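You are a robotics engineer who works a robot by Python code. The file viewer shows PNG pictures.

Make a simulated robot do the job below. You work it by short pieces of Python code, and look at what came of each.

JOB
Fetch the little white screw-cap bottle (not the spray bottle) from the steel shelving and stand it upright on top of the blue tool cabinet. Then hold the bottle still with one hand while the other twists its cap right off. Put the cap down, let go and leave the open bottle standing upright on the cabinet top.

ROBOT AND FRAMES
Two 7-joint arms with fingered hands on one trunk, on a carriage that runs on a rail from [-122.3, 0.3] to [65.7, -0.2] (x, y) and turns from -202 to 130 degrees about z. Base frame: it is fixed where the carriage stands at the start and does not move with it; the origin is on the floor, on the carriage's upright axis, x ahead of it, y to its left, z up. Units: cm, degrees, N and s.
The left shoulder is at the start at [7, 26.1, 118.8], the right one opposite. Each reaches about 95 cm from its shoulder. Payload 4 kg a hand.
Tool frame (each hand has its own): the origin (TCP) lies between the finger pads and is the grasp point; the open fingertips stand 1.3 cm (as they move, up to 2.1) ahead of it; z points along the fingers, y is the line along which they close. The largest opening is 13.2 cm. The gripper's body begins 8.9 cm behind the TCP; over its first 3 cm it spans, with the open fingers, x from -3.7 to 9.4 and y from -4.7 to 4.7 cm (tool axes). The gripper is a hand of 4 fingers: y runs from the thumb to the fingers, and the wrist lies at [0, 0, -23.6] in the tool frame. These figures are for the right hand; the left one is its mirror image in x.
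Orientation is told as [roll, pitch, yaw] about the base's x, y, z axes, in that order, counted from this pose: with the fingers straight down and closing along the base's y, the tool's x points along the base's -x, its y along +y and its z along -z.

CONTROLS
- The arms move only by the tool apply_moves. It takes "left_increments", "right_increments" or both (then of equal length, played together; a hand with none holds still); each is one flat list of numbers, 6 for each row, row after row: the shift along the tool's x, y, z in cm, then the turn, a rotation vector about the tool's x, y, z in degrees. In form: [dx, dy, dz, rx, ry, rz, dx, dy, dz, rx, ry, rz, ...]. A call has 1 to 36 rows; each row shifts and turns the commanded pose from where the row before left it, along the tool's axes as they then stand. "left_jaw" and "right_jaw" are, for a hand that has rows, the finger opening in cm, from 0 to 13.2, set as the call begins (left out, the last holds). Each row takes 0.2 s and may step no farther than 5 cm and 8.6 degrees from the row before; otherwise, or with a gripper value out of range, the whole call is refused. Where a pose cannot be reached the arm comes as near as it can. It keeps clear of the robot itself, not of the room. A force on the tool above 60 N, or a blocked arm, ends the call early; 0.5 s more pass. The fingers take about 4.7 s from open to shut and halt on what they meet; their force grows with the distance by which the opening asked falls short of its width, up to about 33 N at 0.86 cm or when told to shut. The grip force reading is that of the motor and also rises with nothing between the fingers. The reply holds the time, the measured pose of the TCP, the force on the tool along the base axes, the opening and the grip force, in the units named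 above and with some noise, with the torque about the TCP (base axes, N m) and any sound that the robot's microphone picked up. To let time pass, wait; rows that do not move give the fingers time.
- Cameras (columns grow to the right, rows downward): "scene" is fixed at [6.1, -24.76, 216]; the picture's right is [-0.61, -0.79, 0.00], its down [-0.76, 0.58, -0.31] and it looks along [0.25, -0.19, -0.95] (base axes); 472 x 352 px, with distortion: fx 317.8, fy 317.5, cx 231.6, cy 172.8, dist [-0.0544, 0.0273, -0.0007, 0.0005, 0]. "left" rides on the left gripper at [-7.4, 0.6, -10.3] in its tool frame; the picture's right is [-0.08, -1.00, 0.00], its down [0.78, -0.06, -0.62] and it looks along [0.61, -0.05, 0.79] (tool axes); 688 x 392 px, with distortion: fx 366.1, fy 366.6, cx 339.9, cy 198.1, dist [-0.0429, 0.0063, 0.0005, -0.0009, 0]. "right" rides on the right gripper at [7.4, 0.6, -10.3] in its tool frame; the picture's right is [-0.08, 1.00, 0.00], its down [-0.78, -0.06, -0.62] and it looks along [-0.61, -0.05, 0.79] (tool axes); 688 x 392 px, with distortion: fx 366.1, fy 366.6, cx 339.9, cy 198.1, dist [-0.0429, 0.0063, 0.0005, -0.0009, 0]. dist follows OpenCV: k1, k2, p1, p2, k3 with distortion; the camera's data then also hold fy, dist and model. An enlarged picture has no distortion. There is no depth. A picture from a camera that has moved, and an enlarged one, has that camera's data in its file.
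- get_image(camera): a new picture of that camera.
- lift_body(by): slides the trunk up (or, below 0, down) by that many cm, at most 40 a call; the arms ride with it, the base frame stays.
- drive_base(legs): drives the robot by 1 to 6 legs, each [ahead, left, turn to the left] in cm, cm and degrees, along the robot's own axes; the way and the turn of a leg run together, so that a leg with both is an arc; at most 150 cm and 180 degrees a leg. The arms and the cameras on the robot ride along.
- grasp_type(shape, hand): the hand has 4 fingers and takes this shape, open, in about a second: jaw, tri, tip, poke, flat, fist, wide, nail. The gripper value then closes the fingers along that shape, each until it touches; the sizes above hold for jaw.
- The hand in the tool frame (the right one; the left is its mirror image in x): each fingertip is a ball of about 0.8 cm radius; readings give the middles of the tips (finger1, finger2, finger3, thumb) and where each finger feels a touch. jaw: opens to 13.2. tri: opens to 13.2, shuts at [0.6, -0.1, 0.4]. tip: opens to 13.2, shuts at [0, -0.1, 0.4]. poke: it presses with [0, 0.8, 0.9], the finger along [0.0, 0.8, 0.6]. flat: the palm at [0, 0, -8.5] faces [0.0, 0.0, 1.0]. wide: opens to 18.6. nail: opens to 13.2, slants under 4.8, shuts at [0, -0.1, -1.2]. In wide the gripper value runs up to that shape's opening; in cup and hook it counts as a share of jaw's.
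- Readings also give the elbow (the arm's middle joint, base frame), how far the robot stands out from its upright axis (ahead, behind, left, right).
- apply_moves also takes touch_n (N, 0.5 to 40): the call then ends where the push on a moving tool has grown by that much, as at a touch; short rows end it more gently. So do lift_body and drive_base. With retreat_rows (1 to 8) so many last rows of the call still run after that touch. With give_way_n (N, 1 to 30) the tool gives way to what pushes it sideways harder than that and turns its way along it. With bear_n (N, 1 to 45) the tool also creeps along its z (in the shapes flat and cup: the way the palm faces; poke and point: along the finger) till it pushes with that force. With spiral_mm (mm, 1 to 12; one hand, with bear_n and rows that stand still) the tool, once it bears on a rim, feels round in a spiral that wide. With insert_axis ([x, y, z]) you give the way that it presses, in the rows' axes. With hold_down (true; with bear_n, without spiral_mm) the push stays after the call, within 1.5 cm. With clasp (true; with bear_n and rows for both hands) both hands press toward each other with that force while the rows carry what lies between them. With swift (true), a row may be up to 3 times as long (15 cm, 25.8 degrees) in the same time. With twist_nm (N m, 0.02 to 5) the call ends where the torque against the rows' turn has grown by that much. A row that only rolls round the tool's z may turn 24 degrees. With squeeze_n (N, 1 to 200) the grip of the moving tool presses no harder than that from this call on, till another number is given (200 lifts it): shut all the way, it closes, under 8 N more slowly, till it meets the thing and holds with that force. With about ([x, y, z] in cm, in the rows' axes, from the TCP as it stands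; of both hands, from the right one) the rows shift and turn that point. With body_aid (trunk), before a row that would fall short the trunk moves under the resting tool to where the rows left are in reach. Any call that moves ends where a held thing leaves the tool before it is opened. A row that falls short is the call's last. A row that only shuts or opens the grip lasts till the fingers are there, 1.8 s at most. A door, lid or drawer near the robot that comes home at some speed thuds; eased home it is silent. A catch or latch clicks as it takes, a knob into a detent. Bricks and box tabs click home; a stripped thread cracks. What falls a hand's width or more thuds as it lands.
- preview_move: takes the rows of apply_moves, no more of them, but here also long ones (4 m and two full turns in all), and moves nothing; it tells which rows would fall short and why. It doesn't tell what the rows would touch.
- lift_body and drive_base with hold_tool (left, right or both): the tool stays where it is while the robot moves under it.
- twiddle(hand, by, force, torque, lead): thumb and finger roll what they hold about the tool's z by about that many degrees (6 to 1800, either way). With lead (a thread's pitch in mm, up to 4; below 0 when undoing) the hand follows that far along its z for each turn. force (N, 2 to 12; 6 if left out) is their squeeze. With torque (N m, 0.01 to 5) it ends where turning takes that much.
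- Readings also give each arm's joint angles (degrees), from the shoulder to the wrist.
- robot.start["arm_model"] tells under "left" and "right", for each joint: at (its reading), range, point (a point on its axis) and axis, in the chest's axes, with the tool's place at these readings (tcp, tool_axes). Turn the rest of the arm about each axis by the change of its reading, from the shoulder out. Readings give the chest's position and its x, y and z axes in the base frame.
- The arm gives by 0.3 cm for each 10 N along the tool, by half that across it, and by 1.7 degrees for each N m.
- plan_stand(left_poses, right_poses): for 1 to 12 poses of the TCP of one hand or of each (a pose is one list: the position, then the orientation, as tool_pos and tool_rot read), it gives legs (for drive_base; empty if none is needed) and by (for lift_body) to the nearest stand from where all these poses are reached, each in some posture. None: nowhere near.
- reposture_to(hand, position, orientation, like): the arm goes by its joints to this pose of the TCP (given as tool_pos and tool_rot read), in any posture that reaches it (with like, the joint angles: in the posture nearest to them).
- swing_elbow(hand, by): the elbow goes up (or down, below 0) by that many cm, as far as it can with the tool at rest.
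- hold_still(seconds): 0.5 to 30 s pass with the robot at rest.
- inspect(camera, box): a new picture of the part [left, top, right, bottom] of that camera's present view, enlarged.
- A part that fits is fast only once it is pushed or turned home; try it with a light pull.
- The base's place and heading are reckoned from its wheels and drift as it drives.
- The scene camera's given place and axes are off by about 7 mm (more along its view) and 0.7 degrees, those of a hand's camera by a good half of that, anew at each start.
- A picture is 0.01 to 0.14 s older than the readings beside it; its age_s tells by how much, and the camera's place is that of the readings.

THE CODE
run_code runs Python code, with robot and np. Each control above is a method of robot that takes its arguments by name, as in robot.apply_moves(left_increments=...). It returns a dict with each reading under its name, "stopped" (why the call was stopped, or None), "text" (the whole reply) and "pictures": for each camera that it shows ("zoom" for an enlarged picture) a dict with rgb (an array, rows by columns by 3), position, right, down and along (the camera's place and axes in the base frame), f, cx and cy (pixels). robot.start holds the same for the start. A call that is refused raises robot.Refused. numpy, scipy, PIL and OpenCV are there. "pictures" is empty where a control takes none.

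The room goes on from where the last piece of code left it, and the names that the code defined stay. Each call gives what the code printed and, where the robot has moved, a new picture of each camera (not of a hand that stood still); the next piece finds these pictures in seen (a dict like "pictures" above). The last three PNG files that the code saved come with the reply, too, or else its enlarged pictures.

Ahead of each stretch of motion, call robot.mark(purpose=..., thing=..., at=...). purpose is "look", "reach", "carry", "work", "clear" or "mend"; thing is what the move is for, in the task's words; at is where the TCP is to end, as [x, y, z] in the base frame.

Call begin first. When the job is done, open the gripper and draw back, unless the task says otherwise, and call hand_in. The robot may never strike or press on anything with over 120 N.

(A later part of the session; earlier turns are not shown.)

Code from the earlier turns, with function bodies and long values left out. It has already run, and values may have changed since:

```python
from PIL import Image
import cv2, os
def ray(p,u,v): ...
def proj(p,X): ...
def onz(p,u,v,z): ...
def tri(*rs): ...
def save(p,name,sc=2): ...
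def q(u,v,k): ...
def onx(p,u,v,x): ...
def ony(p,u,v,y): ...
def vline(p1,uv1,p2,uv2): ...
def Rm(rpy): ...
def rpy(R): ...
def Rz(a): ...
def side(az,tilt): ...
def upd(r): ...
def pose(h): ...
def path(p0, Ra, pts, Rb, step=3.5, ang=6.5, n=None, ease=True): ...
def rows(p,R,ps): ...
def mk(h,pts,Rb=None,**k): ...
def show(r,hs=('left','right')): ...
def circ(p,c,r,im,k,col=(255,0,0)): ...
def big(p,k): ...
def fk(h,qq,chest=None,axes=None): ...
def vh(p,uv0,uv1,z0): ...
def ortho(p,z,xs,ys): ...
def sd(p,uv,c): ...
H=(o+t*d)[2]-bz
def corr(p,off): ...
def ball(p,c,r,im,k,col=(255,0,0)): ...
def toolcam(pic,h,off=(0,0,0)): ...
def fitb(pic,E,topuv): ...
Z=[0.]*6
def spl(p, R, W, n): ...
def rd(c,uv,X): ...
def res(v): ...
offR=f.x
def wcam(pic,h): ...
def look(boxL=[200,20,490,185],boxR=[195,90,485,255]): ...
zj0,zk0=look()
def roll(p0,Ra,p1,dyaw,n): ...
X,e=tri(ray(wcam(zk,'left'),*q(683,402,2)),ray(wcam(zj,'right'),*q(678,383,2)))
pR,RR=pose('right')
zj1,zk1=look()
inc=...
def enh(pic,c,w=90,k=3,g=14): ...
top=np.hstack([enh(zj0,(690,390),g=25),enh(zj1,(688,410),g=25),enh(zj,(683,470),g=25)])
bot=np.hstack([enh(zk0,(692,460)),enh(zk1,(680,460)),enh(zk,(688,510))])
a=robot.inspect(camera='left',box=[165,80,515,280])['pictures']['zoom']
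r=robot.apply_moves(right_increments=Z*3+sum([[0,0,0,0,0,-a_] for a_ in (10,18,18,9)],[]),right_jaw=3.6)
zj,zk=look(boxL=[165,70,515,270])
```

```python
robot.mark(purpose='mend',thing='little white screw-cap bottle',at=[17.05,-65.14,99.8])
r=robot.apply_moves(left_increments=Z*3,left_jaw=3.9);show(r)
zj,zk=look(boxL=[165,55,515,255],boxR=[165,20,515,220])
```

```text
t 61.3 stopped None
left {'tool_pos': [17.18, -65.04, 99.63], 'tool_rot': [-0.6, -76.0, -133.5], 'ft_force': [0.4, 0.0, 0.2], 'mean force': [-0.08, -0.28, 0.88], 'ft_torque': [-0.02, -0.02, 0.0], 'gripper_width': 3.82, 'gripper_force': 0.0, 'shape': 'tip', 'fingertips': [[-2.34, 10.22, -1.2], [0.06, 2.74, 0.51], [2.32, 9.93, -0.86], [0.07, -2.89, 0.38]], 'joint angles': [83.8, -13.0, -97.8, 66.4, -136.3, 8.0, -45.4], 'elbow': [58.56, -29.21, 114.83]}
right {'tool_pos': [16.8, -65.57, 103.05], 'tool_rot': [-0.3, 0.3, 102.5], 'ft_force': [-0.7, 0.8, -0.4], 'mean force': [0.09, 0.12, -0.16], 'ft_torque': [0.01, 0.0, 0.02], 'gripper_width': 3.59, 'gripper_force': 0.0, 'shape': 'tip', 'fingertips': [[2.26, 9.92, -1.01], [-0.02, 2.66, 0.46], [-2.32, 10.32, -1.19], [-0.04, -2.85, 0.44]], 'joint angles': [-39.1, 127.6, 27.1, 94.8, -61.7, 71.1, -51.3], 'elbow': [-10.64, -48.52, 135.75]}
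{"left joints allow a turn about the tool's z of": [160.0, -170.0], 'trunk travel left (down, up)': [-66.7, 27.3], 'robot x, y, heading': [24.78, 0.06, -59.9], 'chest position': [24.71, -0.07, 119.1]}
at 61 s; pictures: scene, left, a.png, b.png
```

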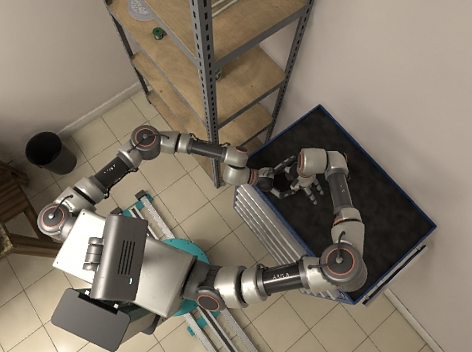

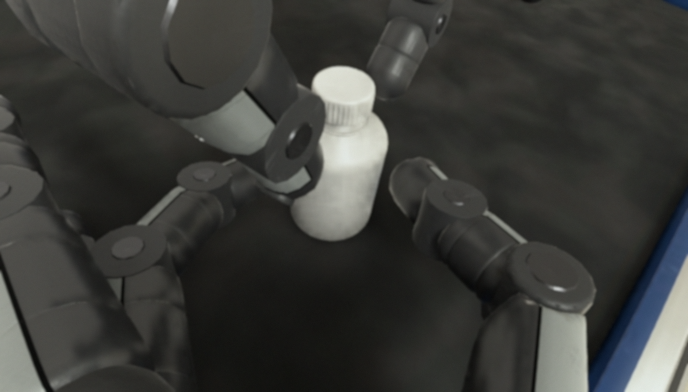

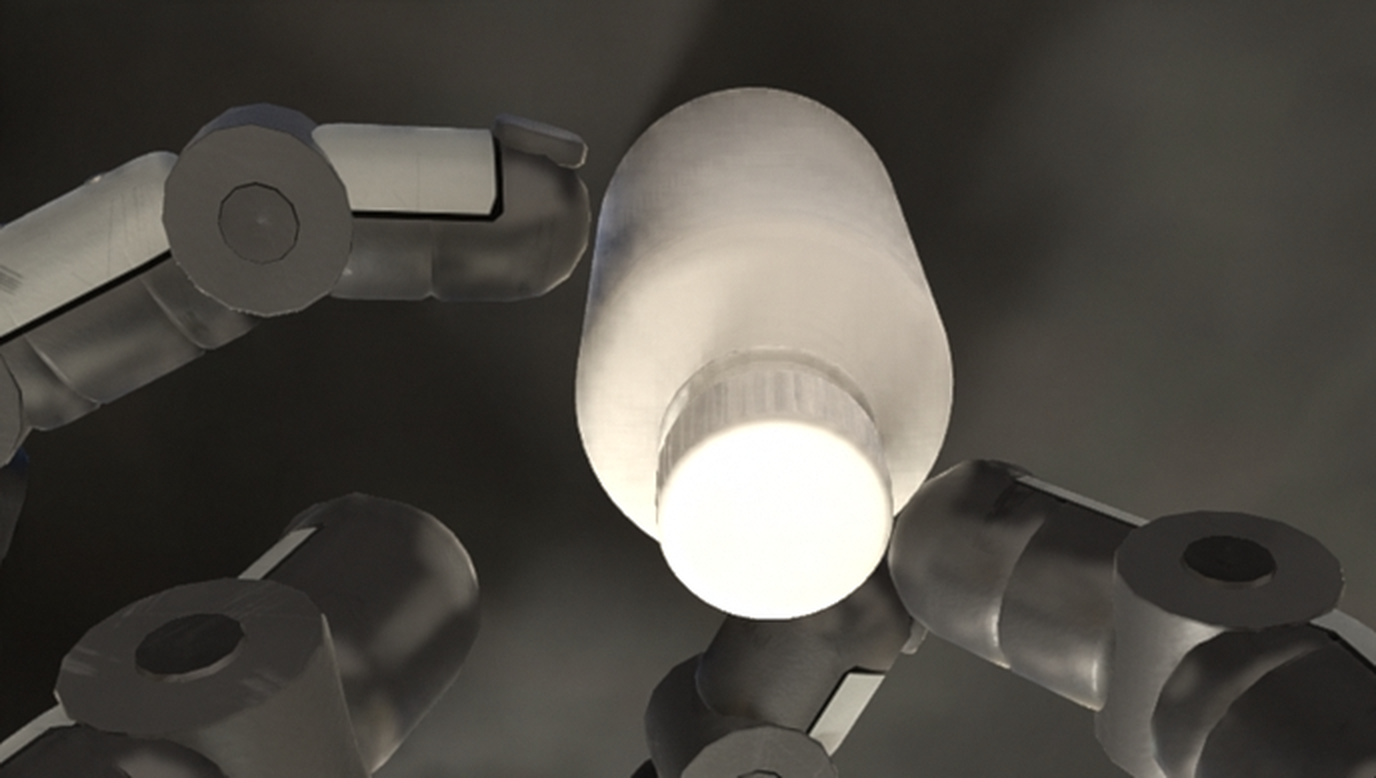

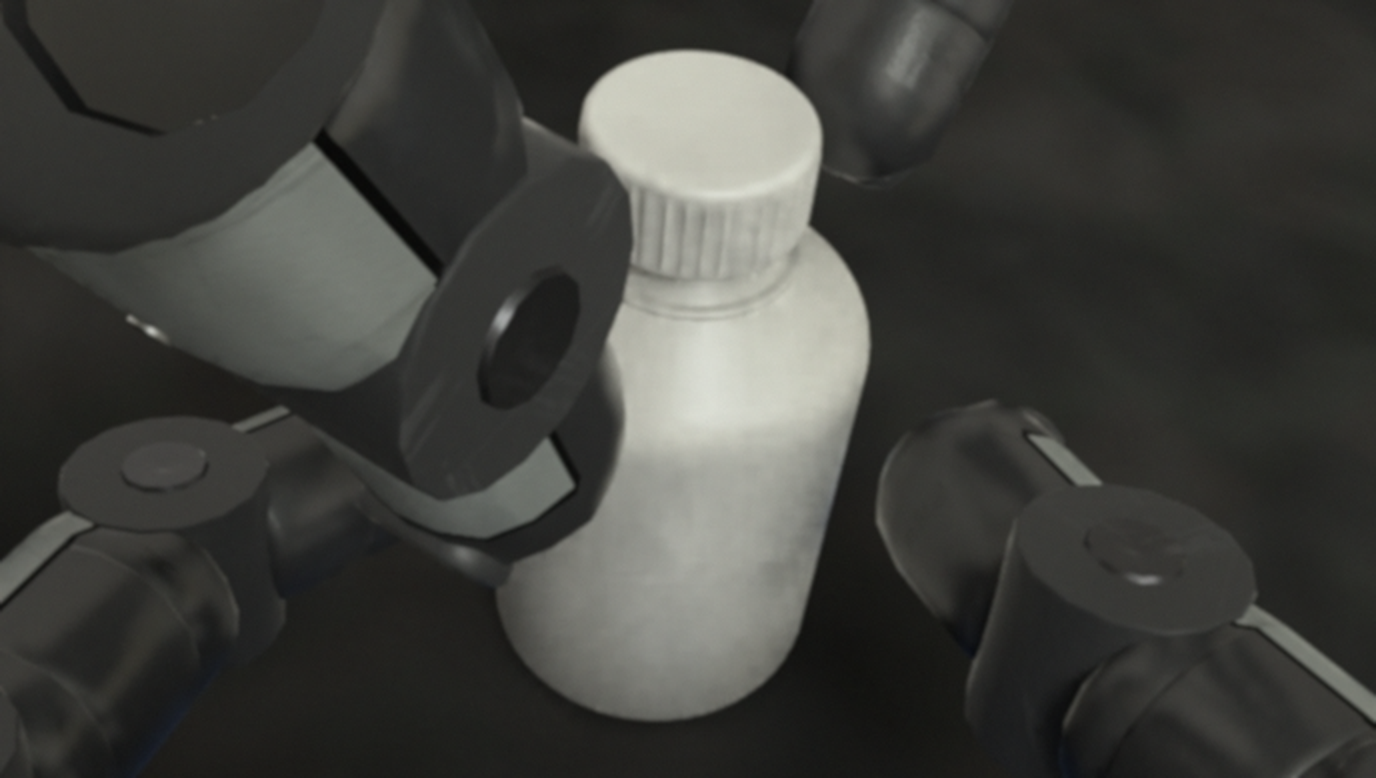

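```python
pR,RR=pose('right');pL,RL=pose('left')
X,e=tri(ray(wcam(zk,'left'),*q(700,125,2)),ray(wcam(zj,'right'),*q(774,520,2)));print(X,e,'in R',RR.T@(X-pR),'in L',RL.T@(X-pL))
v,e=fitb(wcam(zk,'left'),[(497,590),(862,400),(808,600)],(700,125));print(v,e,[RL.T@(v+[0,0,h]-pL) for h in (0,3.3,H)])
c=toolcam(zj,'right',offR)
for z in (.1,.3,.5): print(z,onz(c,*q(774,520,2),z),'dia',np.linalg.norm(onz(c,*q(656,524,2),z+.08)-onz(c,*q(893,518,2),z+.08)))
```

```text
[ 16.12 -66.19 102.53] [0.0005857139690034769, 0.0005857139689879968] in R [0.45 0.8  0.52] in L [-3.19  0.03  0.81]
[ 16.29 -66.04  96.17] [ 0.    0.02 -0.02 -0.   -0.  ] [array([3.03, 0.06, 2.14]), array([-0.17,  0.05,  1.34]), array([-3.29,  0.04,  0.56])]
0.1 [0.7  0.79 0.1 ] dia 1.967135314770132
0.3 [0.58 0.8  0.3 ] dia 2.0064016398159445
0.5 [0.46 0.8  0.5 ] dia 2.0456679648617566
at 61 s; pictures: none, as the robot has not moved
```

```python
robot.mark(purpose='mend',thing='little white screw-cap bottle',at=[16.6,-65.7,99.6])
r=robot.apply_moves(left_increments=[-.2,.08,.91,0,0,0],right_increments=[.58,.84,.22,0,0,0],right_jaw=2.8);upd(r)
dn=RL.T@np.array([0,0,-.05])
r=robot.apply_moves(left_increments=Z*2,left_jaw=0,squeeze_n=33);upd(r)
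r=robot.apply_moves(left_increments=(list(dn)+[0,0,0])*4+Z*2);show(r)
zj,zk=look(boxL=[165,70,515,270])
```

```text
t 65.1 stopped None
left {'tool_pos': [16.65, -65.82, 99.55], 'tool_rot': [-0.6, -76.0, -133.7], 'ft_force': [0.3, -0.2, 5.7], 'mean force': [0.42, -0.55, 4.74], 'ft_torque': [-0.01, 0.01, -0.03], 'gripper_width': 3.04, 'gripper_force': 32.9, 'shape': 'tip', 'fingertips': [[-2.37, 8.43, 0.13], [-0.02, 2.19, 0.5], [2.34, 7.96, 0.24], [0.01, -2.32, 0.18]], 'touch': [None, [0.05, 1.82, 0.4], None, [0.02, -1.76, 0.29]], 'joint angles': [84.6, -14.9, -99.3, 63.5, -135.3, 6.3, -44.8], 'elbow': [57.37, -29.67, 115.35]}
right {'tool_pos': [16.13, -66.26, 102.7], 'tool_rot': [-0.3, 0.3, 102.5], 'ft_force': [-0.1, -0.5, 0.6], 'mean force': [0.22, 0.25, 0.03], 'ft_torque': [0.0, 0.0, 0.04], 'gripper_width': 2.73, 'gripper_force': 0.0, 'shape': 'tip', 'fingertips': [[2.35, 10.2, -1.25], [0.06, 2.17, 0.54], [-2.28, 10.08, -1.1], [-0.04, -2.38, 0.44]], 'joint angles': [-39.4, 127.0, 26.7, 93.5, -61.8, 71.2, -52.8], 'elbow': [-10.76, -48.76, 135.41]}
{"left joints allow a turn about the tool's z of": [160.0, -190.0], 'trunk travel left (down, up)': [-66.7, 27.3], 'robot x, y, heading': [24.78, 0.06, -59.9], 'chest position': [24.68, -0.04, 118.96]}
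at 65 s; pictures: scene, right, left, a.png, b.png
```

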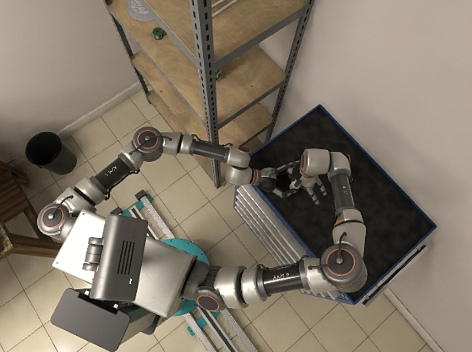

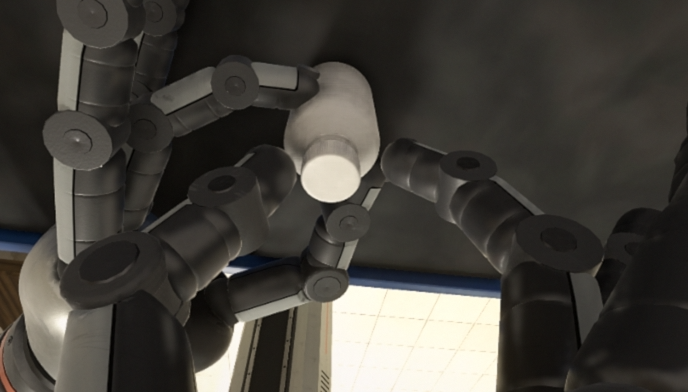

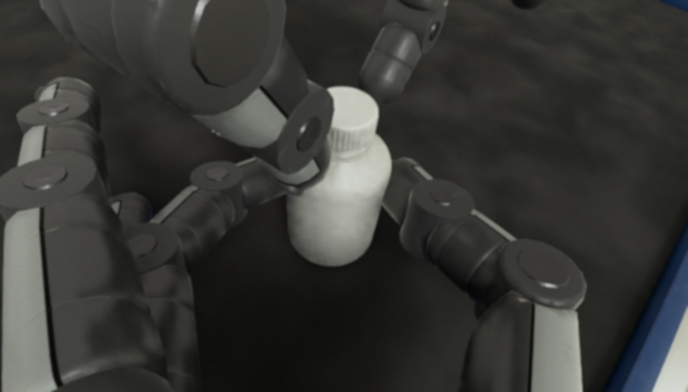

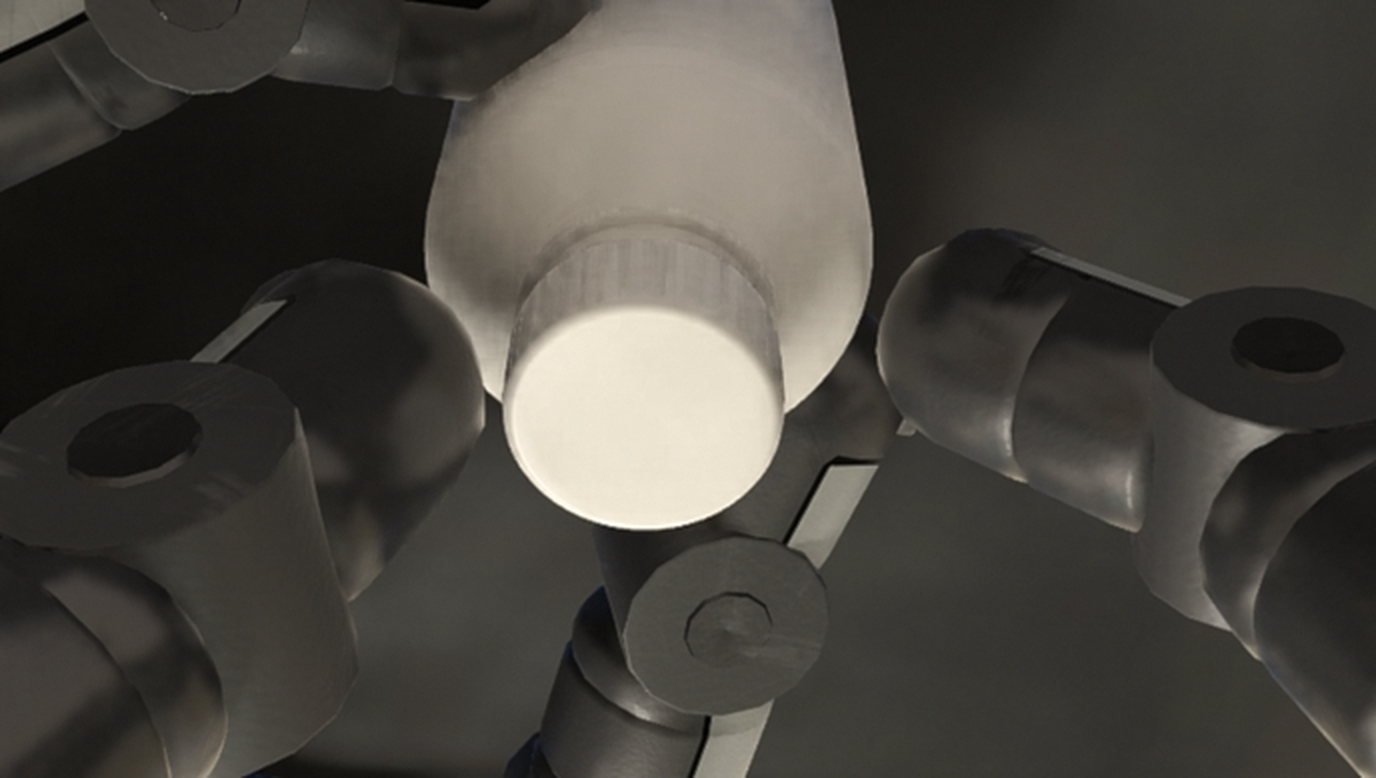

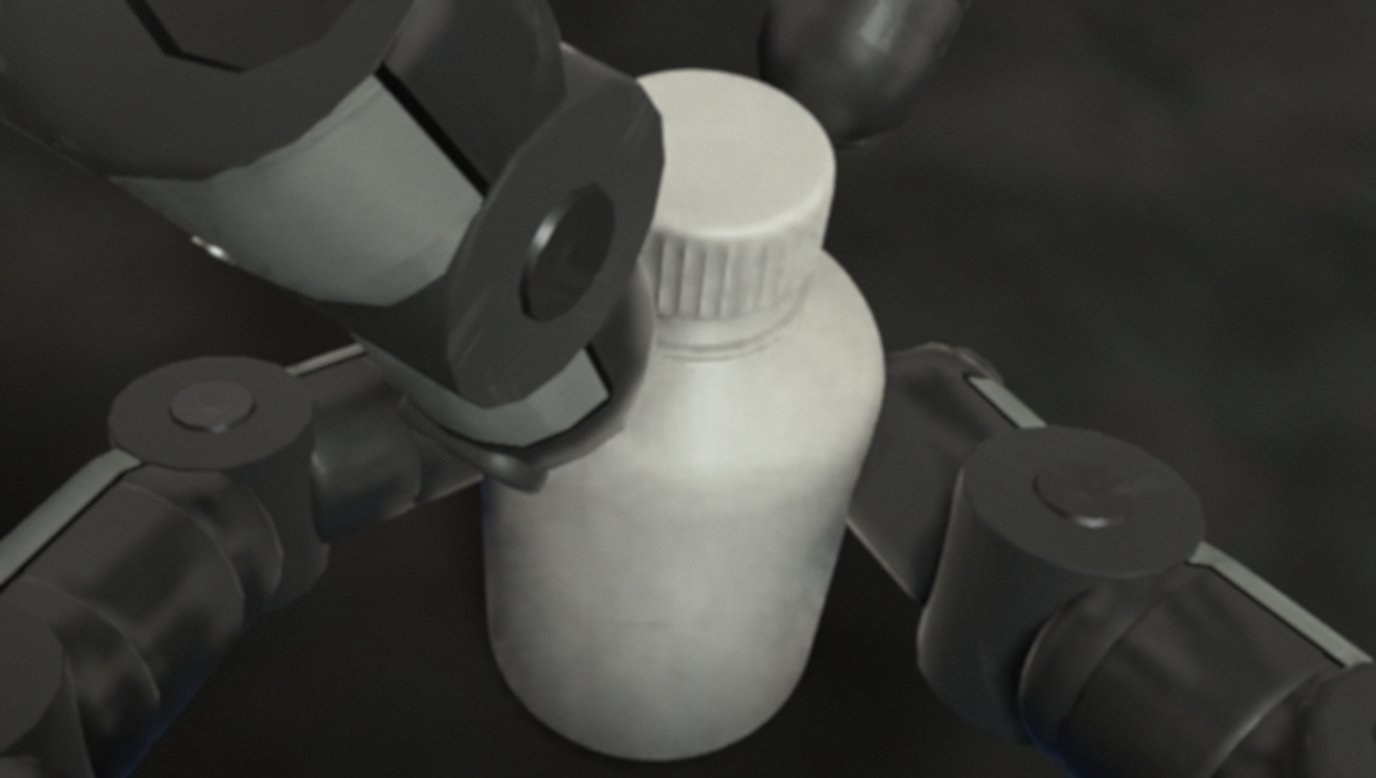

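```python
c=toolcam(zj,'right',offR)
for z in (-.1,.1,.3): print(z,onz(c,*q(644,418,2),z),'dia',np.linalg.norm(onz(c,*q(504,418,2),z+.08)-onz(c,*q(785,418,2),z+.08)))
def brief(r):
    upd(r);print('t',r['t'],r['stopped'],[ (k,v) for k,v in r.items() if 'sound' in k or 'heard' in k])
    for h in('left','right'):
        print('  ',h,*[r.get(h+'_'+k) for k in('tool_pos','tool_rot')],'F',r.get(h+'_mean force',r.get(h+'_ft_force')),'T',r[h+'_ft_torque'],'w',r[h+'_gripper_width'],r[h+'_gripper_force'],r.get(h+'_touch'))
robot.mark(purpose='work',thing='cap of the little white bottle',at=[16.35,-66.15,102.8])
r=robot.apply_moves(right_increments=[-.05,-.24,0,0,0,0]+Z*2,right_jaw=0,squeeze_n=30);brief(r)
zj1,zk1=look()
tx=np.mean([t[0] for t in r['right_touch'] if t is not None])
if abs(tx)<.09:
    r=robot.apply_moves(right_increments=[0,0,0,0,0,-3]*2);brief(r)
    zj,zk=look()
```

```text
-0.1 [-0.06 -0.29 -0.1 ] dia 1.9672571807434573
0.1 [-0.2  -0.31  0.1 ] dia 2.007325754033195
0.3 [-0.33 -0.32  0.3 ] dia 2.0473943273229325
t 66.2 None []
   left [16.63, -65.82, 99.55] [-0.6, -76.0, -133.7] F [0.12, -0.44, 5.02] T [-0.05, -0.01, 0.01] w 3.04 32.7 [None, [-0.02, 1.85, 0.47], None, [-0.03, -1.68, 0.31]]
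   right [16.34, -66.18, 102.68] [-0.3, 0.3, 102.5] F [0.42, 0.02, 0.7] T [0.02, 0.05, 0.01] w 1.36 30.2 [None, [-0.02, 0.87, 0.51], None, [0.07, -1.0, 0.35]]
t 67.7 None []
   left [16.6, -65.81, 99.57] [-0.6, -76.0, -133.6] F [-0.4, 0.1, 5.9] T [-0.05, -0.01, 0.08] w 3.04 33.2 [None, [-0.02, 1.68, 0.39], None, [0.1, -1.74, 0.22]]
   right [16.32, -66.16, 102.69] [-0.1, 0.1, 108.5] F [0.9, -0.3, 0.3] T [-0.01, 0.04, -0.1] w 1.4 30.1 [None, [-0.01, 1.0, 0.37], None, [-0.01, -0.82, 0.17]]
at 68 s; pictures: scene, right, a.png, b.png
```

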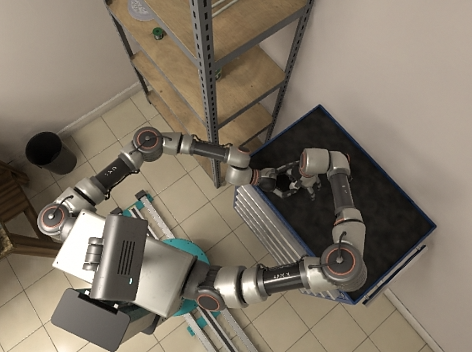

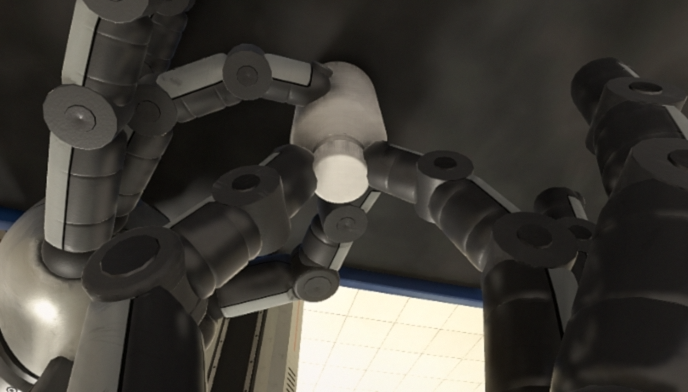

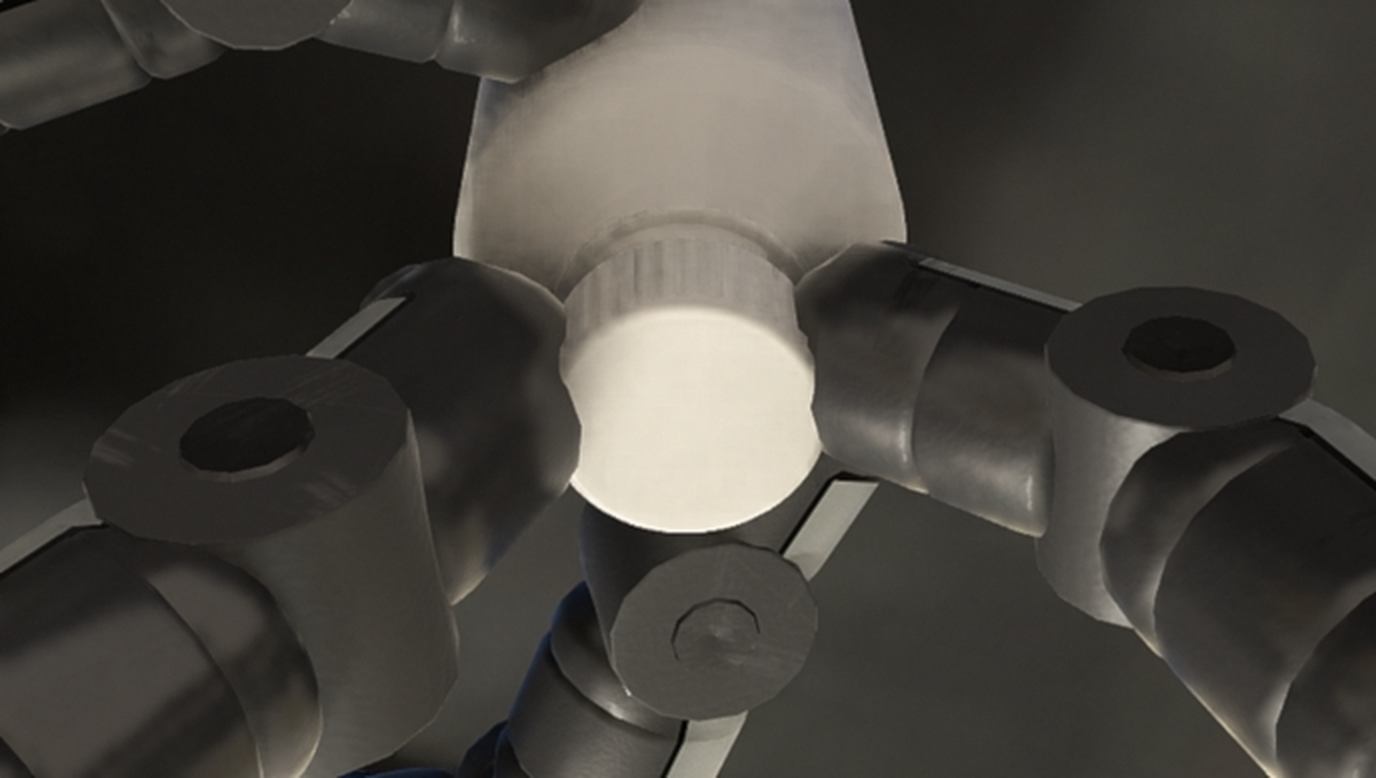

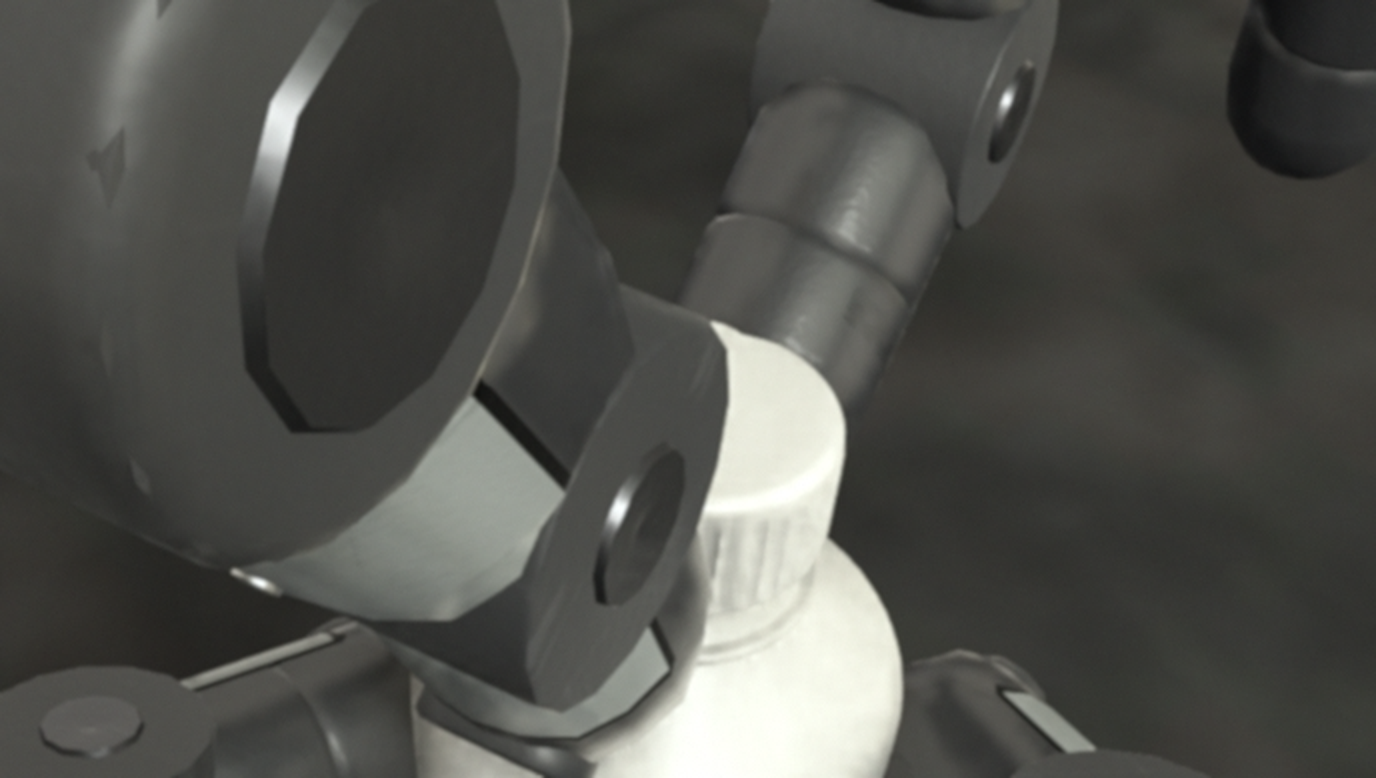

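```python
def unwrap(pic,topuv,ztop=0.,r_=.98):
    c=toolcam(pic,'right',offR);C=onz(c,*q(*topuv,2),ztop)
    A=np.radians(np.arange(-60,60,.25));Zs=np.arange(.2,.8,.02)
    uv=np.array([[proj(c,C+[r_*np.cos(a),r_*np.sin(a),z]) for a in A] for z in Zs],np.float32)
    return cv2.remap(pic['rgb'].astype(np.float32).mean(2),uv[...,0],uv[...,1],cv2.INTER_LINEAR)
def vis(u):
    d=u-cv2.GaussianBlur(u,(0,0),25);return cv2.resize(np.clip(128+12*d,0,255).astype(np.uint8),None,fx=2.5,fy=4)
u1=unwrap(zj1,(695,418));u2=unwrap(zj,(695,420))
Image.fromarray(np.vstack([vis(u1),vis(u2)])).save('a.png')
Image.fromarray(np.hstack([big(zj1,4)[350:1100,1050:1750],big(zj,4)[350:1100,1050:1750]])).save('b.png')
Image.fromarray(np.hstack([big(zk1,4)[750:1500,1150:1850],big(zk,4)[750:1500,1150:1850]])).save('c.png')
```

```text
at 68 s; pictures: a.png, b.png, c.png
```

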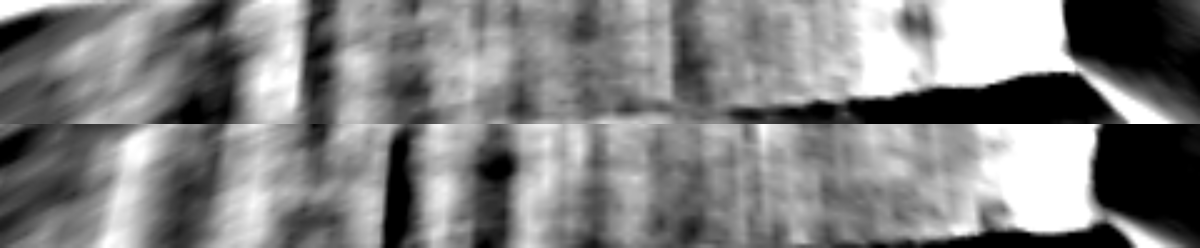

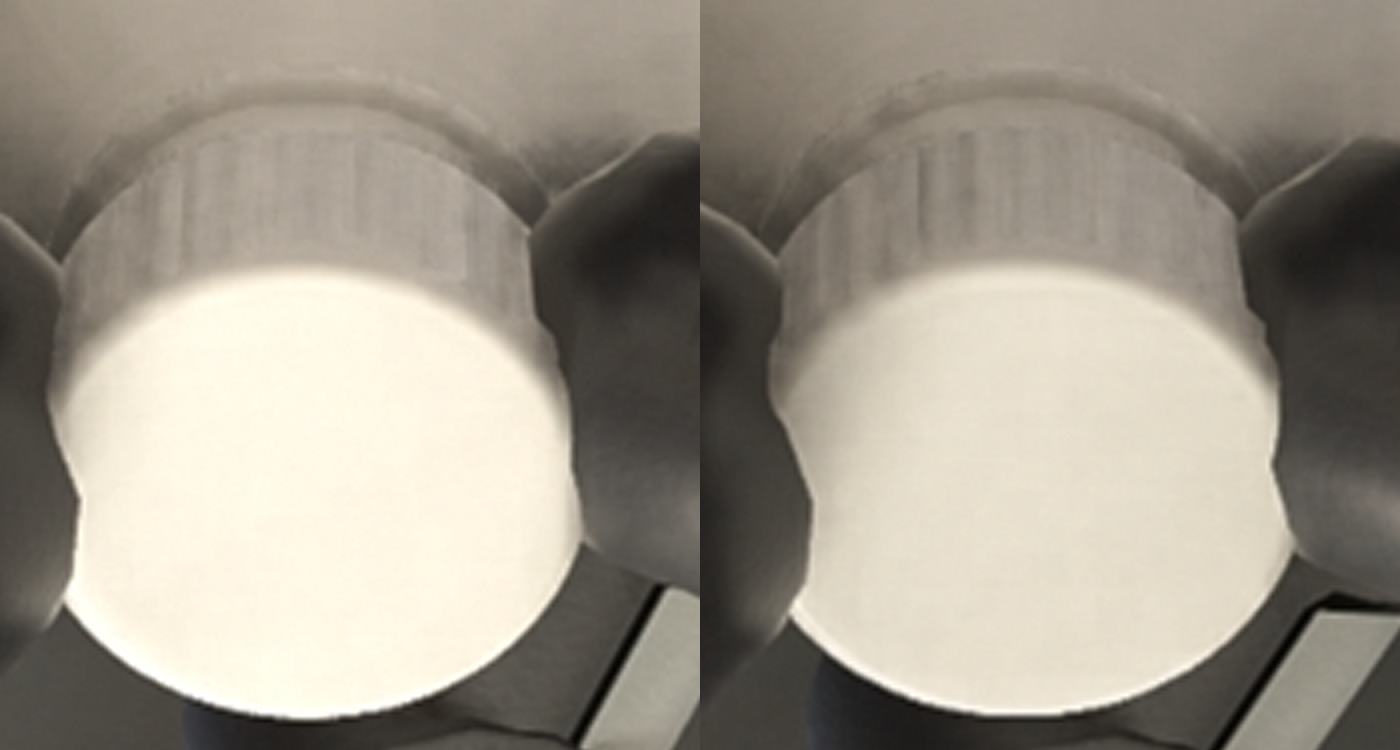

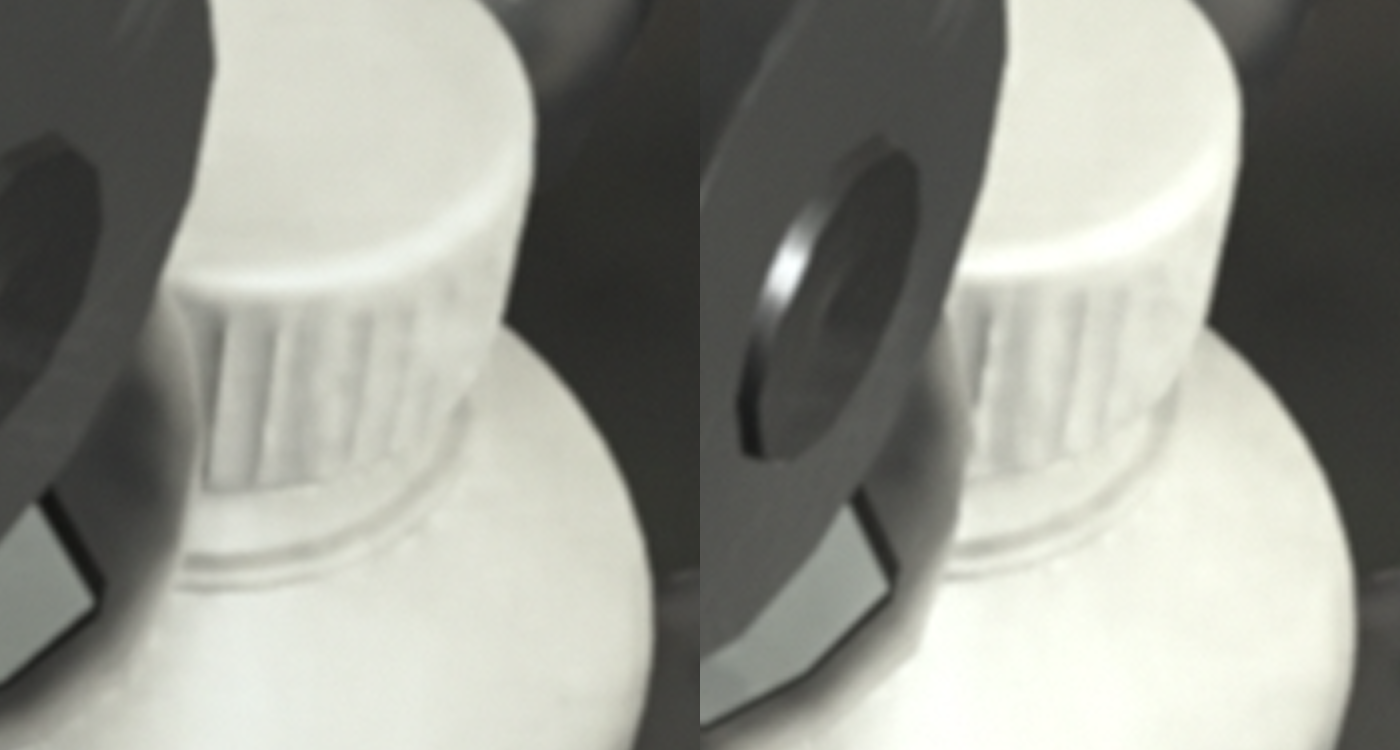

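```python
inc=[]
for a_ in (18,23,19): inc+=[0,0,-a_/360*.2,0,0,-a_]
r=robot.apply_moves(right_increments=inc,squeeze_n=200,twist_nm=1.2);brief(r)
zj,zk=look()
```

```text
t 68.7 None []
   left [16.55, -65.83, 99.67] [-0.7, -76.0, -133.6] F [-3.0, 0.3, 5.3] T [-0.03, -0.03, 0.03] w 3.05 33.2 [None, [-0.09, 1.69, 0.42], None, [0.01, -1.64, 0.28]]
   right [16.32, -66.1, 102.68] [-0.1, 0.1, 168.8] F [2.2, -0.8, -0.1] T [-0.04, -0.03, -0.04] w 1.39 31.2 [None, [-0.15, 1.0, 0.33], None, [-0.09, -0.94, 0.21]]
at 69 s; pictures: scene, right, a.png, b.png
```

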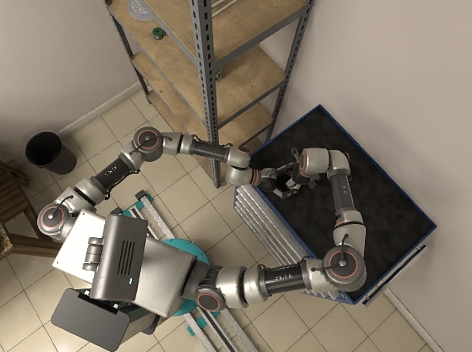

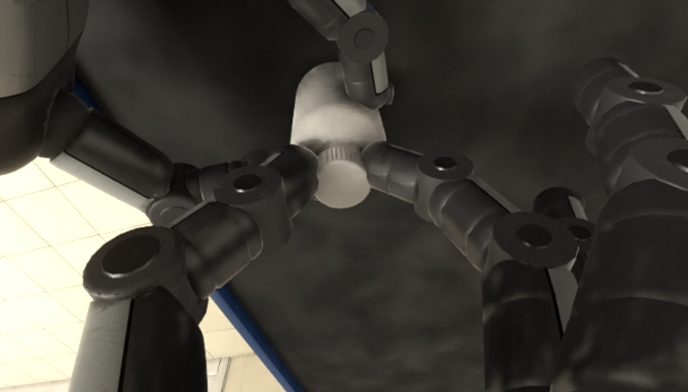

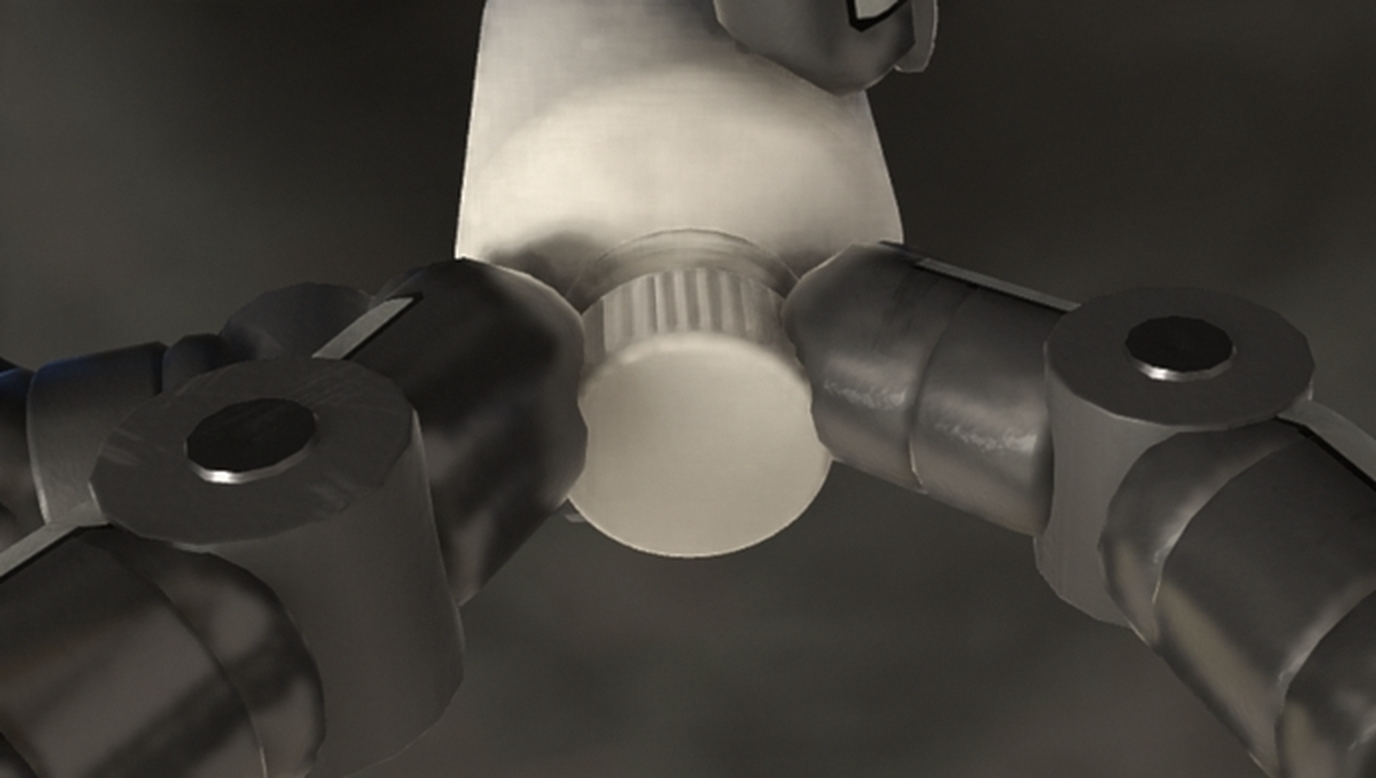

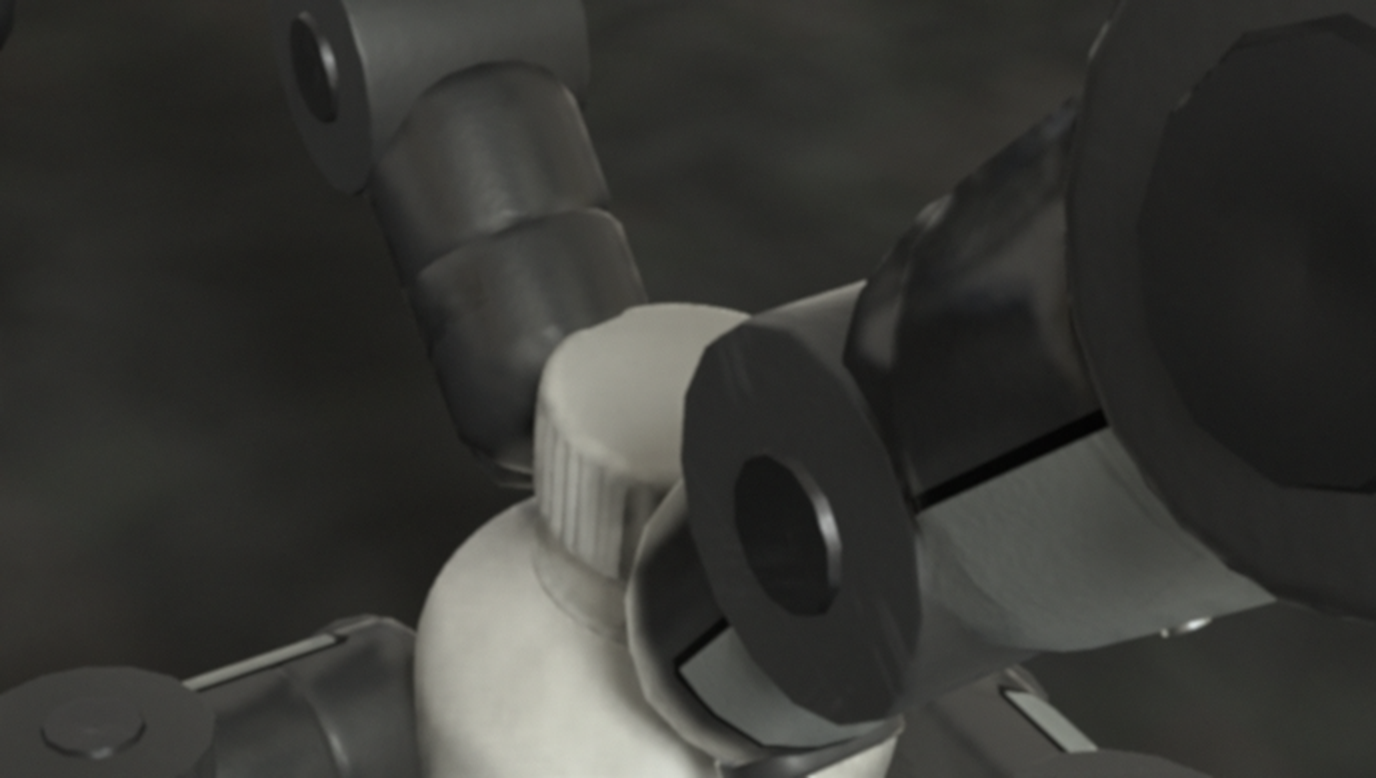

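```python
def turn(angles,pitch=0.):
    return sum([[0,0,a_/360*pitch,0,0,a_] for a_ in angles],[])
r=robot.apply_moves(right_increments=Z*2+turn([12,22,23,23,23,22,15,6])+Z,right_jaw=2.9);brief(r)
zj,zk=look()
```

```text
t 72.8 None []
   left [16.47, -65.84, 99.5] [-0.6, -76.1, -133.5] F [0.0, 0.3, 4.5] T [0.02, -0.02, -0.01] w 3.05 33.0 [None, [0.06, 1.6, 0.4], None, [-0.02, -1.74, 0.3]]
   right [16.35, -66.26, 102.73] [0.0, -0.1, 22.6] F [-0.7, 0.4, -0.7] T [0.0, 0.0, 0.02] w 3.13 0.1 None
at 73 s; pictures: scene, right, a.png, b.png
```

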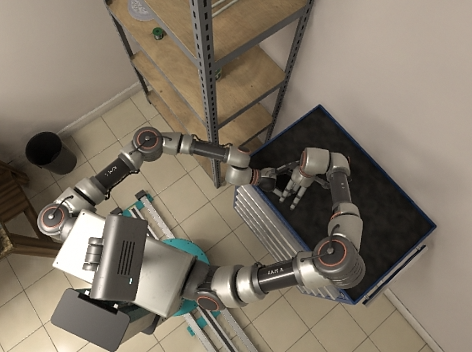

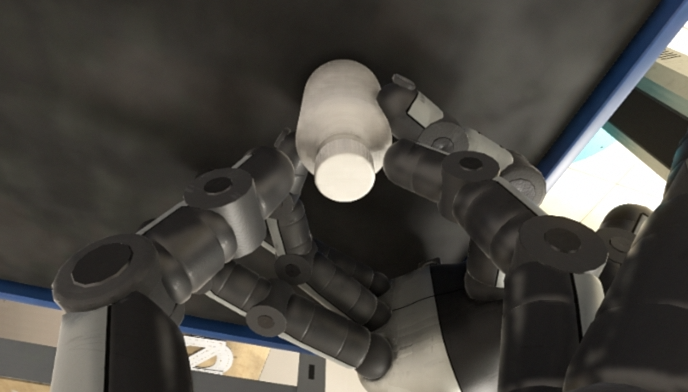

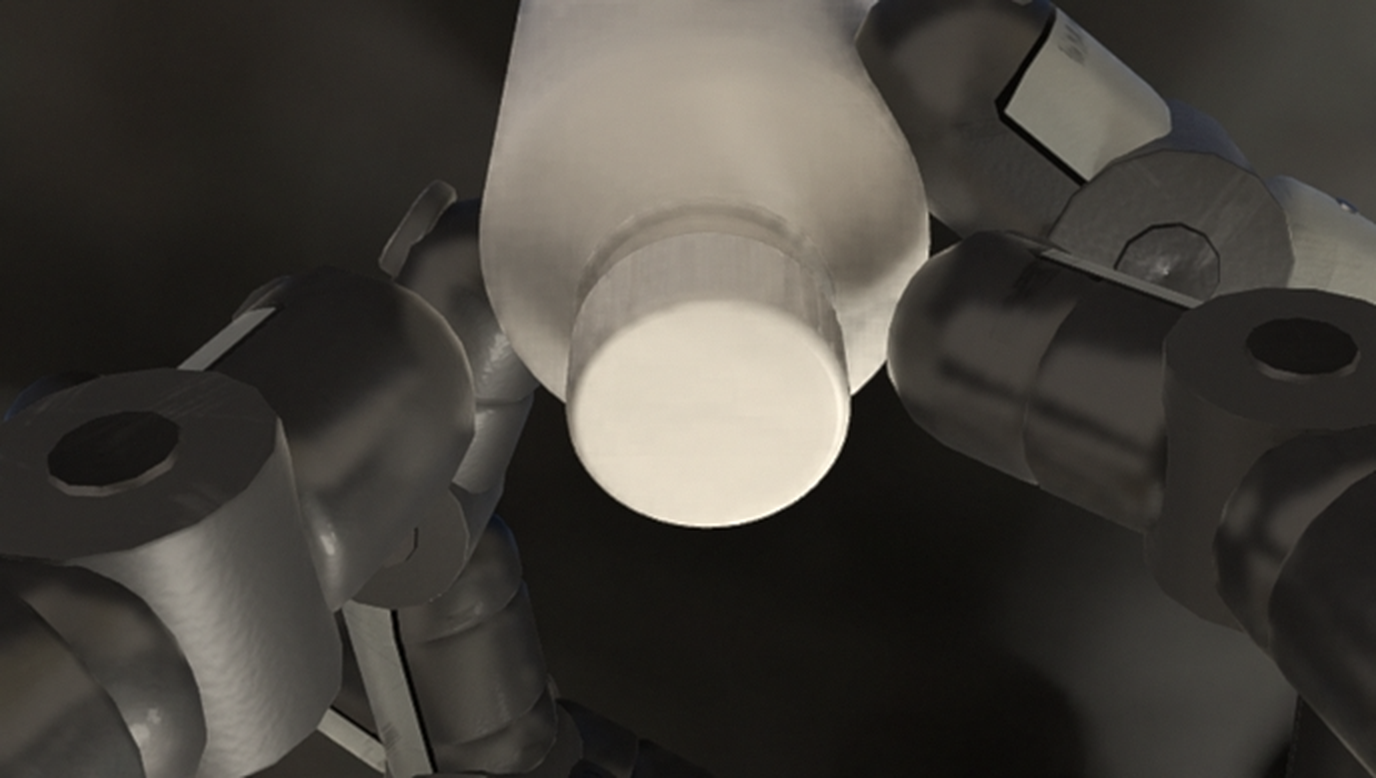

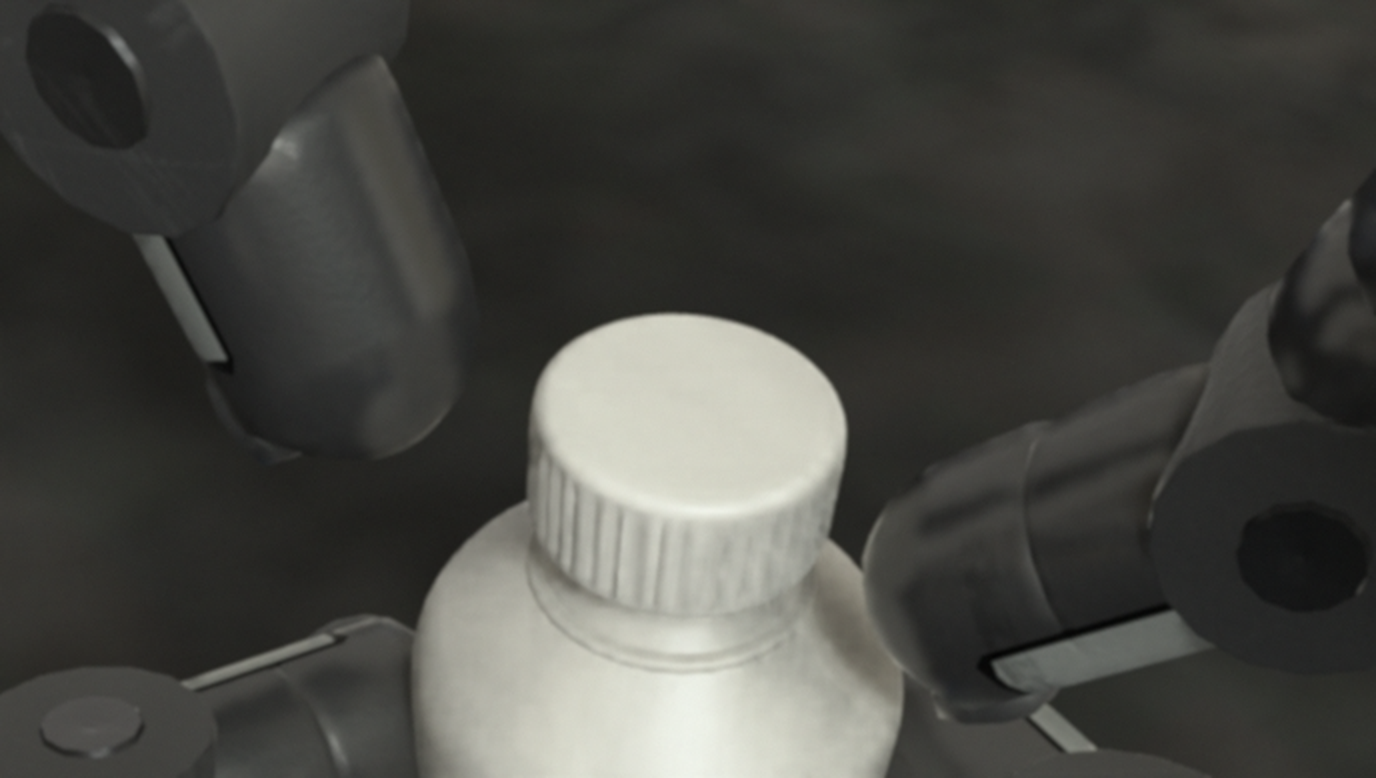

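```python
r=robot.apply_moves(right_increments=[0,.13,-.08,0,0,0]+Z,right_jaw=0,squeeze_n=15);brief(r)
tc=[t for t in (r.get('right_touch') or []) if t is not None]
if len(tc)==2 and abs(np.mean([t[0] for t in tc]))<.13:
    r=robot.apply_moves(right_increments=turn([-10,-20,-23,-23,-23,-23,-21,-12],.3)+Z*2,twist_nm=.6);brief(r)
zj,zk=look()
```

```text
t 73.7 None []
   left [16.47, -65.84, 99.5] [-0.6, -76.1, -133.5] F [0.5, 0.3, 3.7] T [0.0, 0.01, 0.02] w 3.05 32.9 [None, [0.02, 1.67, 0.41], None, [-0.07, -1.7, 0.33]]
   right [16.33, -66.11, 102.82] [0.0, -0.1, 22.7] F [-0.7, 0.6, 0.4] T [-0.01, 0.01, -0.01] w 1.78 2.7 [None, [-0.09, 0.98, 0.45], None, [-0.05, -1.02, 0.3]]
t 75.8 None []
   left [16.4, -65.8, 99.56] [-0.6, -76.1, -133.6] F [-1.58, 1.28, 4.64] T [-0.02, 0.0, 0.02] w 3.05 32.9 [None, [0.07, 1.66, 0.41], None, [-0.04, -1.65, 0.27]]
   right [16.28, -66.08, 102.84] [0.0, 0.2, 177.5] F [2.18, -1.3, -0.17] T [-0.01, 0.01, -0.01] w 1.74 14.4 [None, [-0.01, 0.87, 0.42], None, [0.05, -0.96, 0.22]]
at 76 s; pictures: scene, right, a.png, b.png
```

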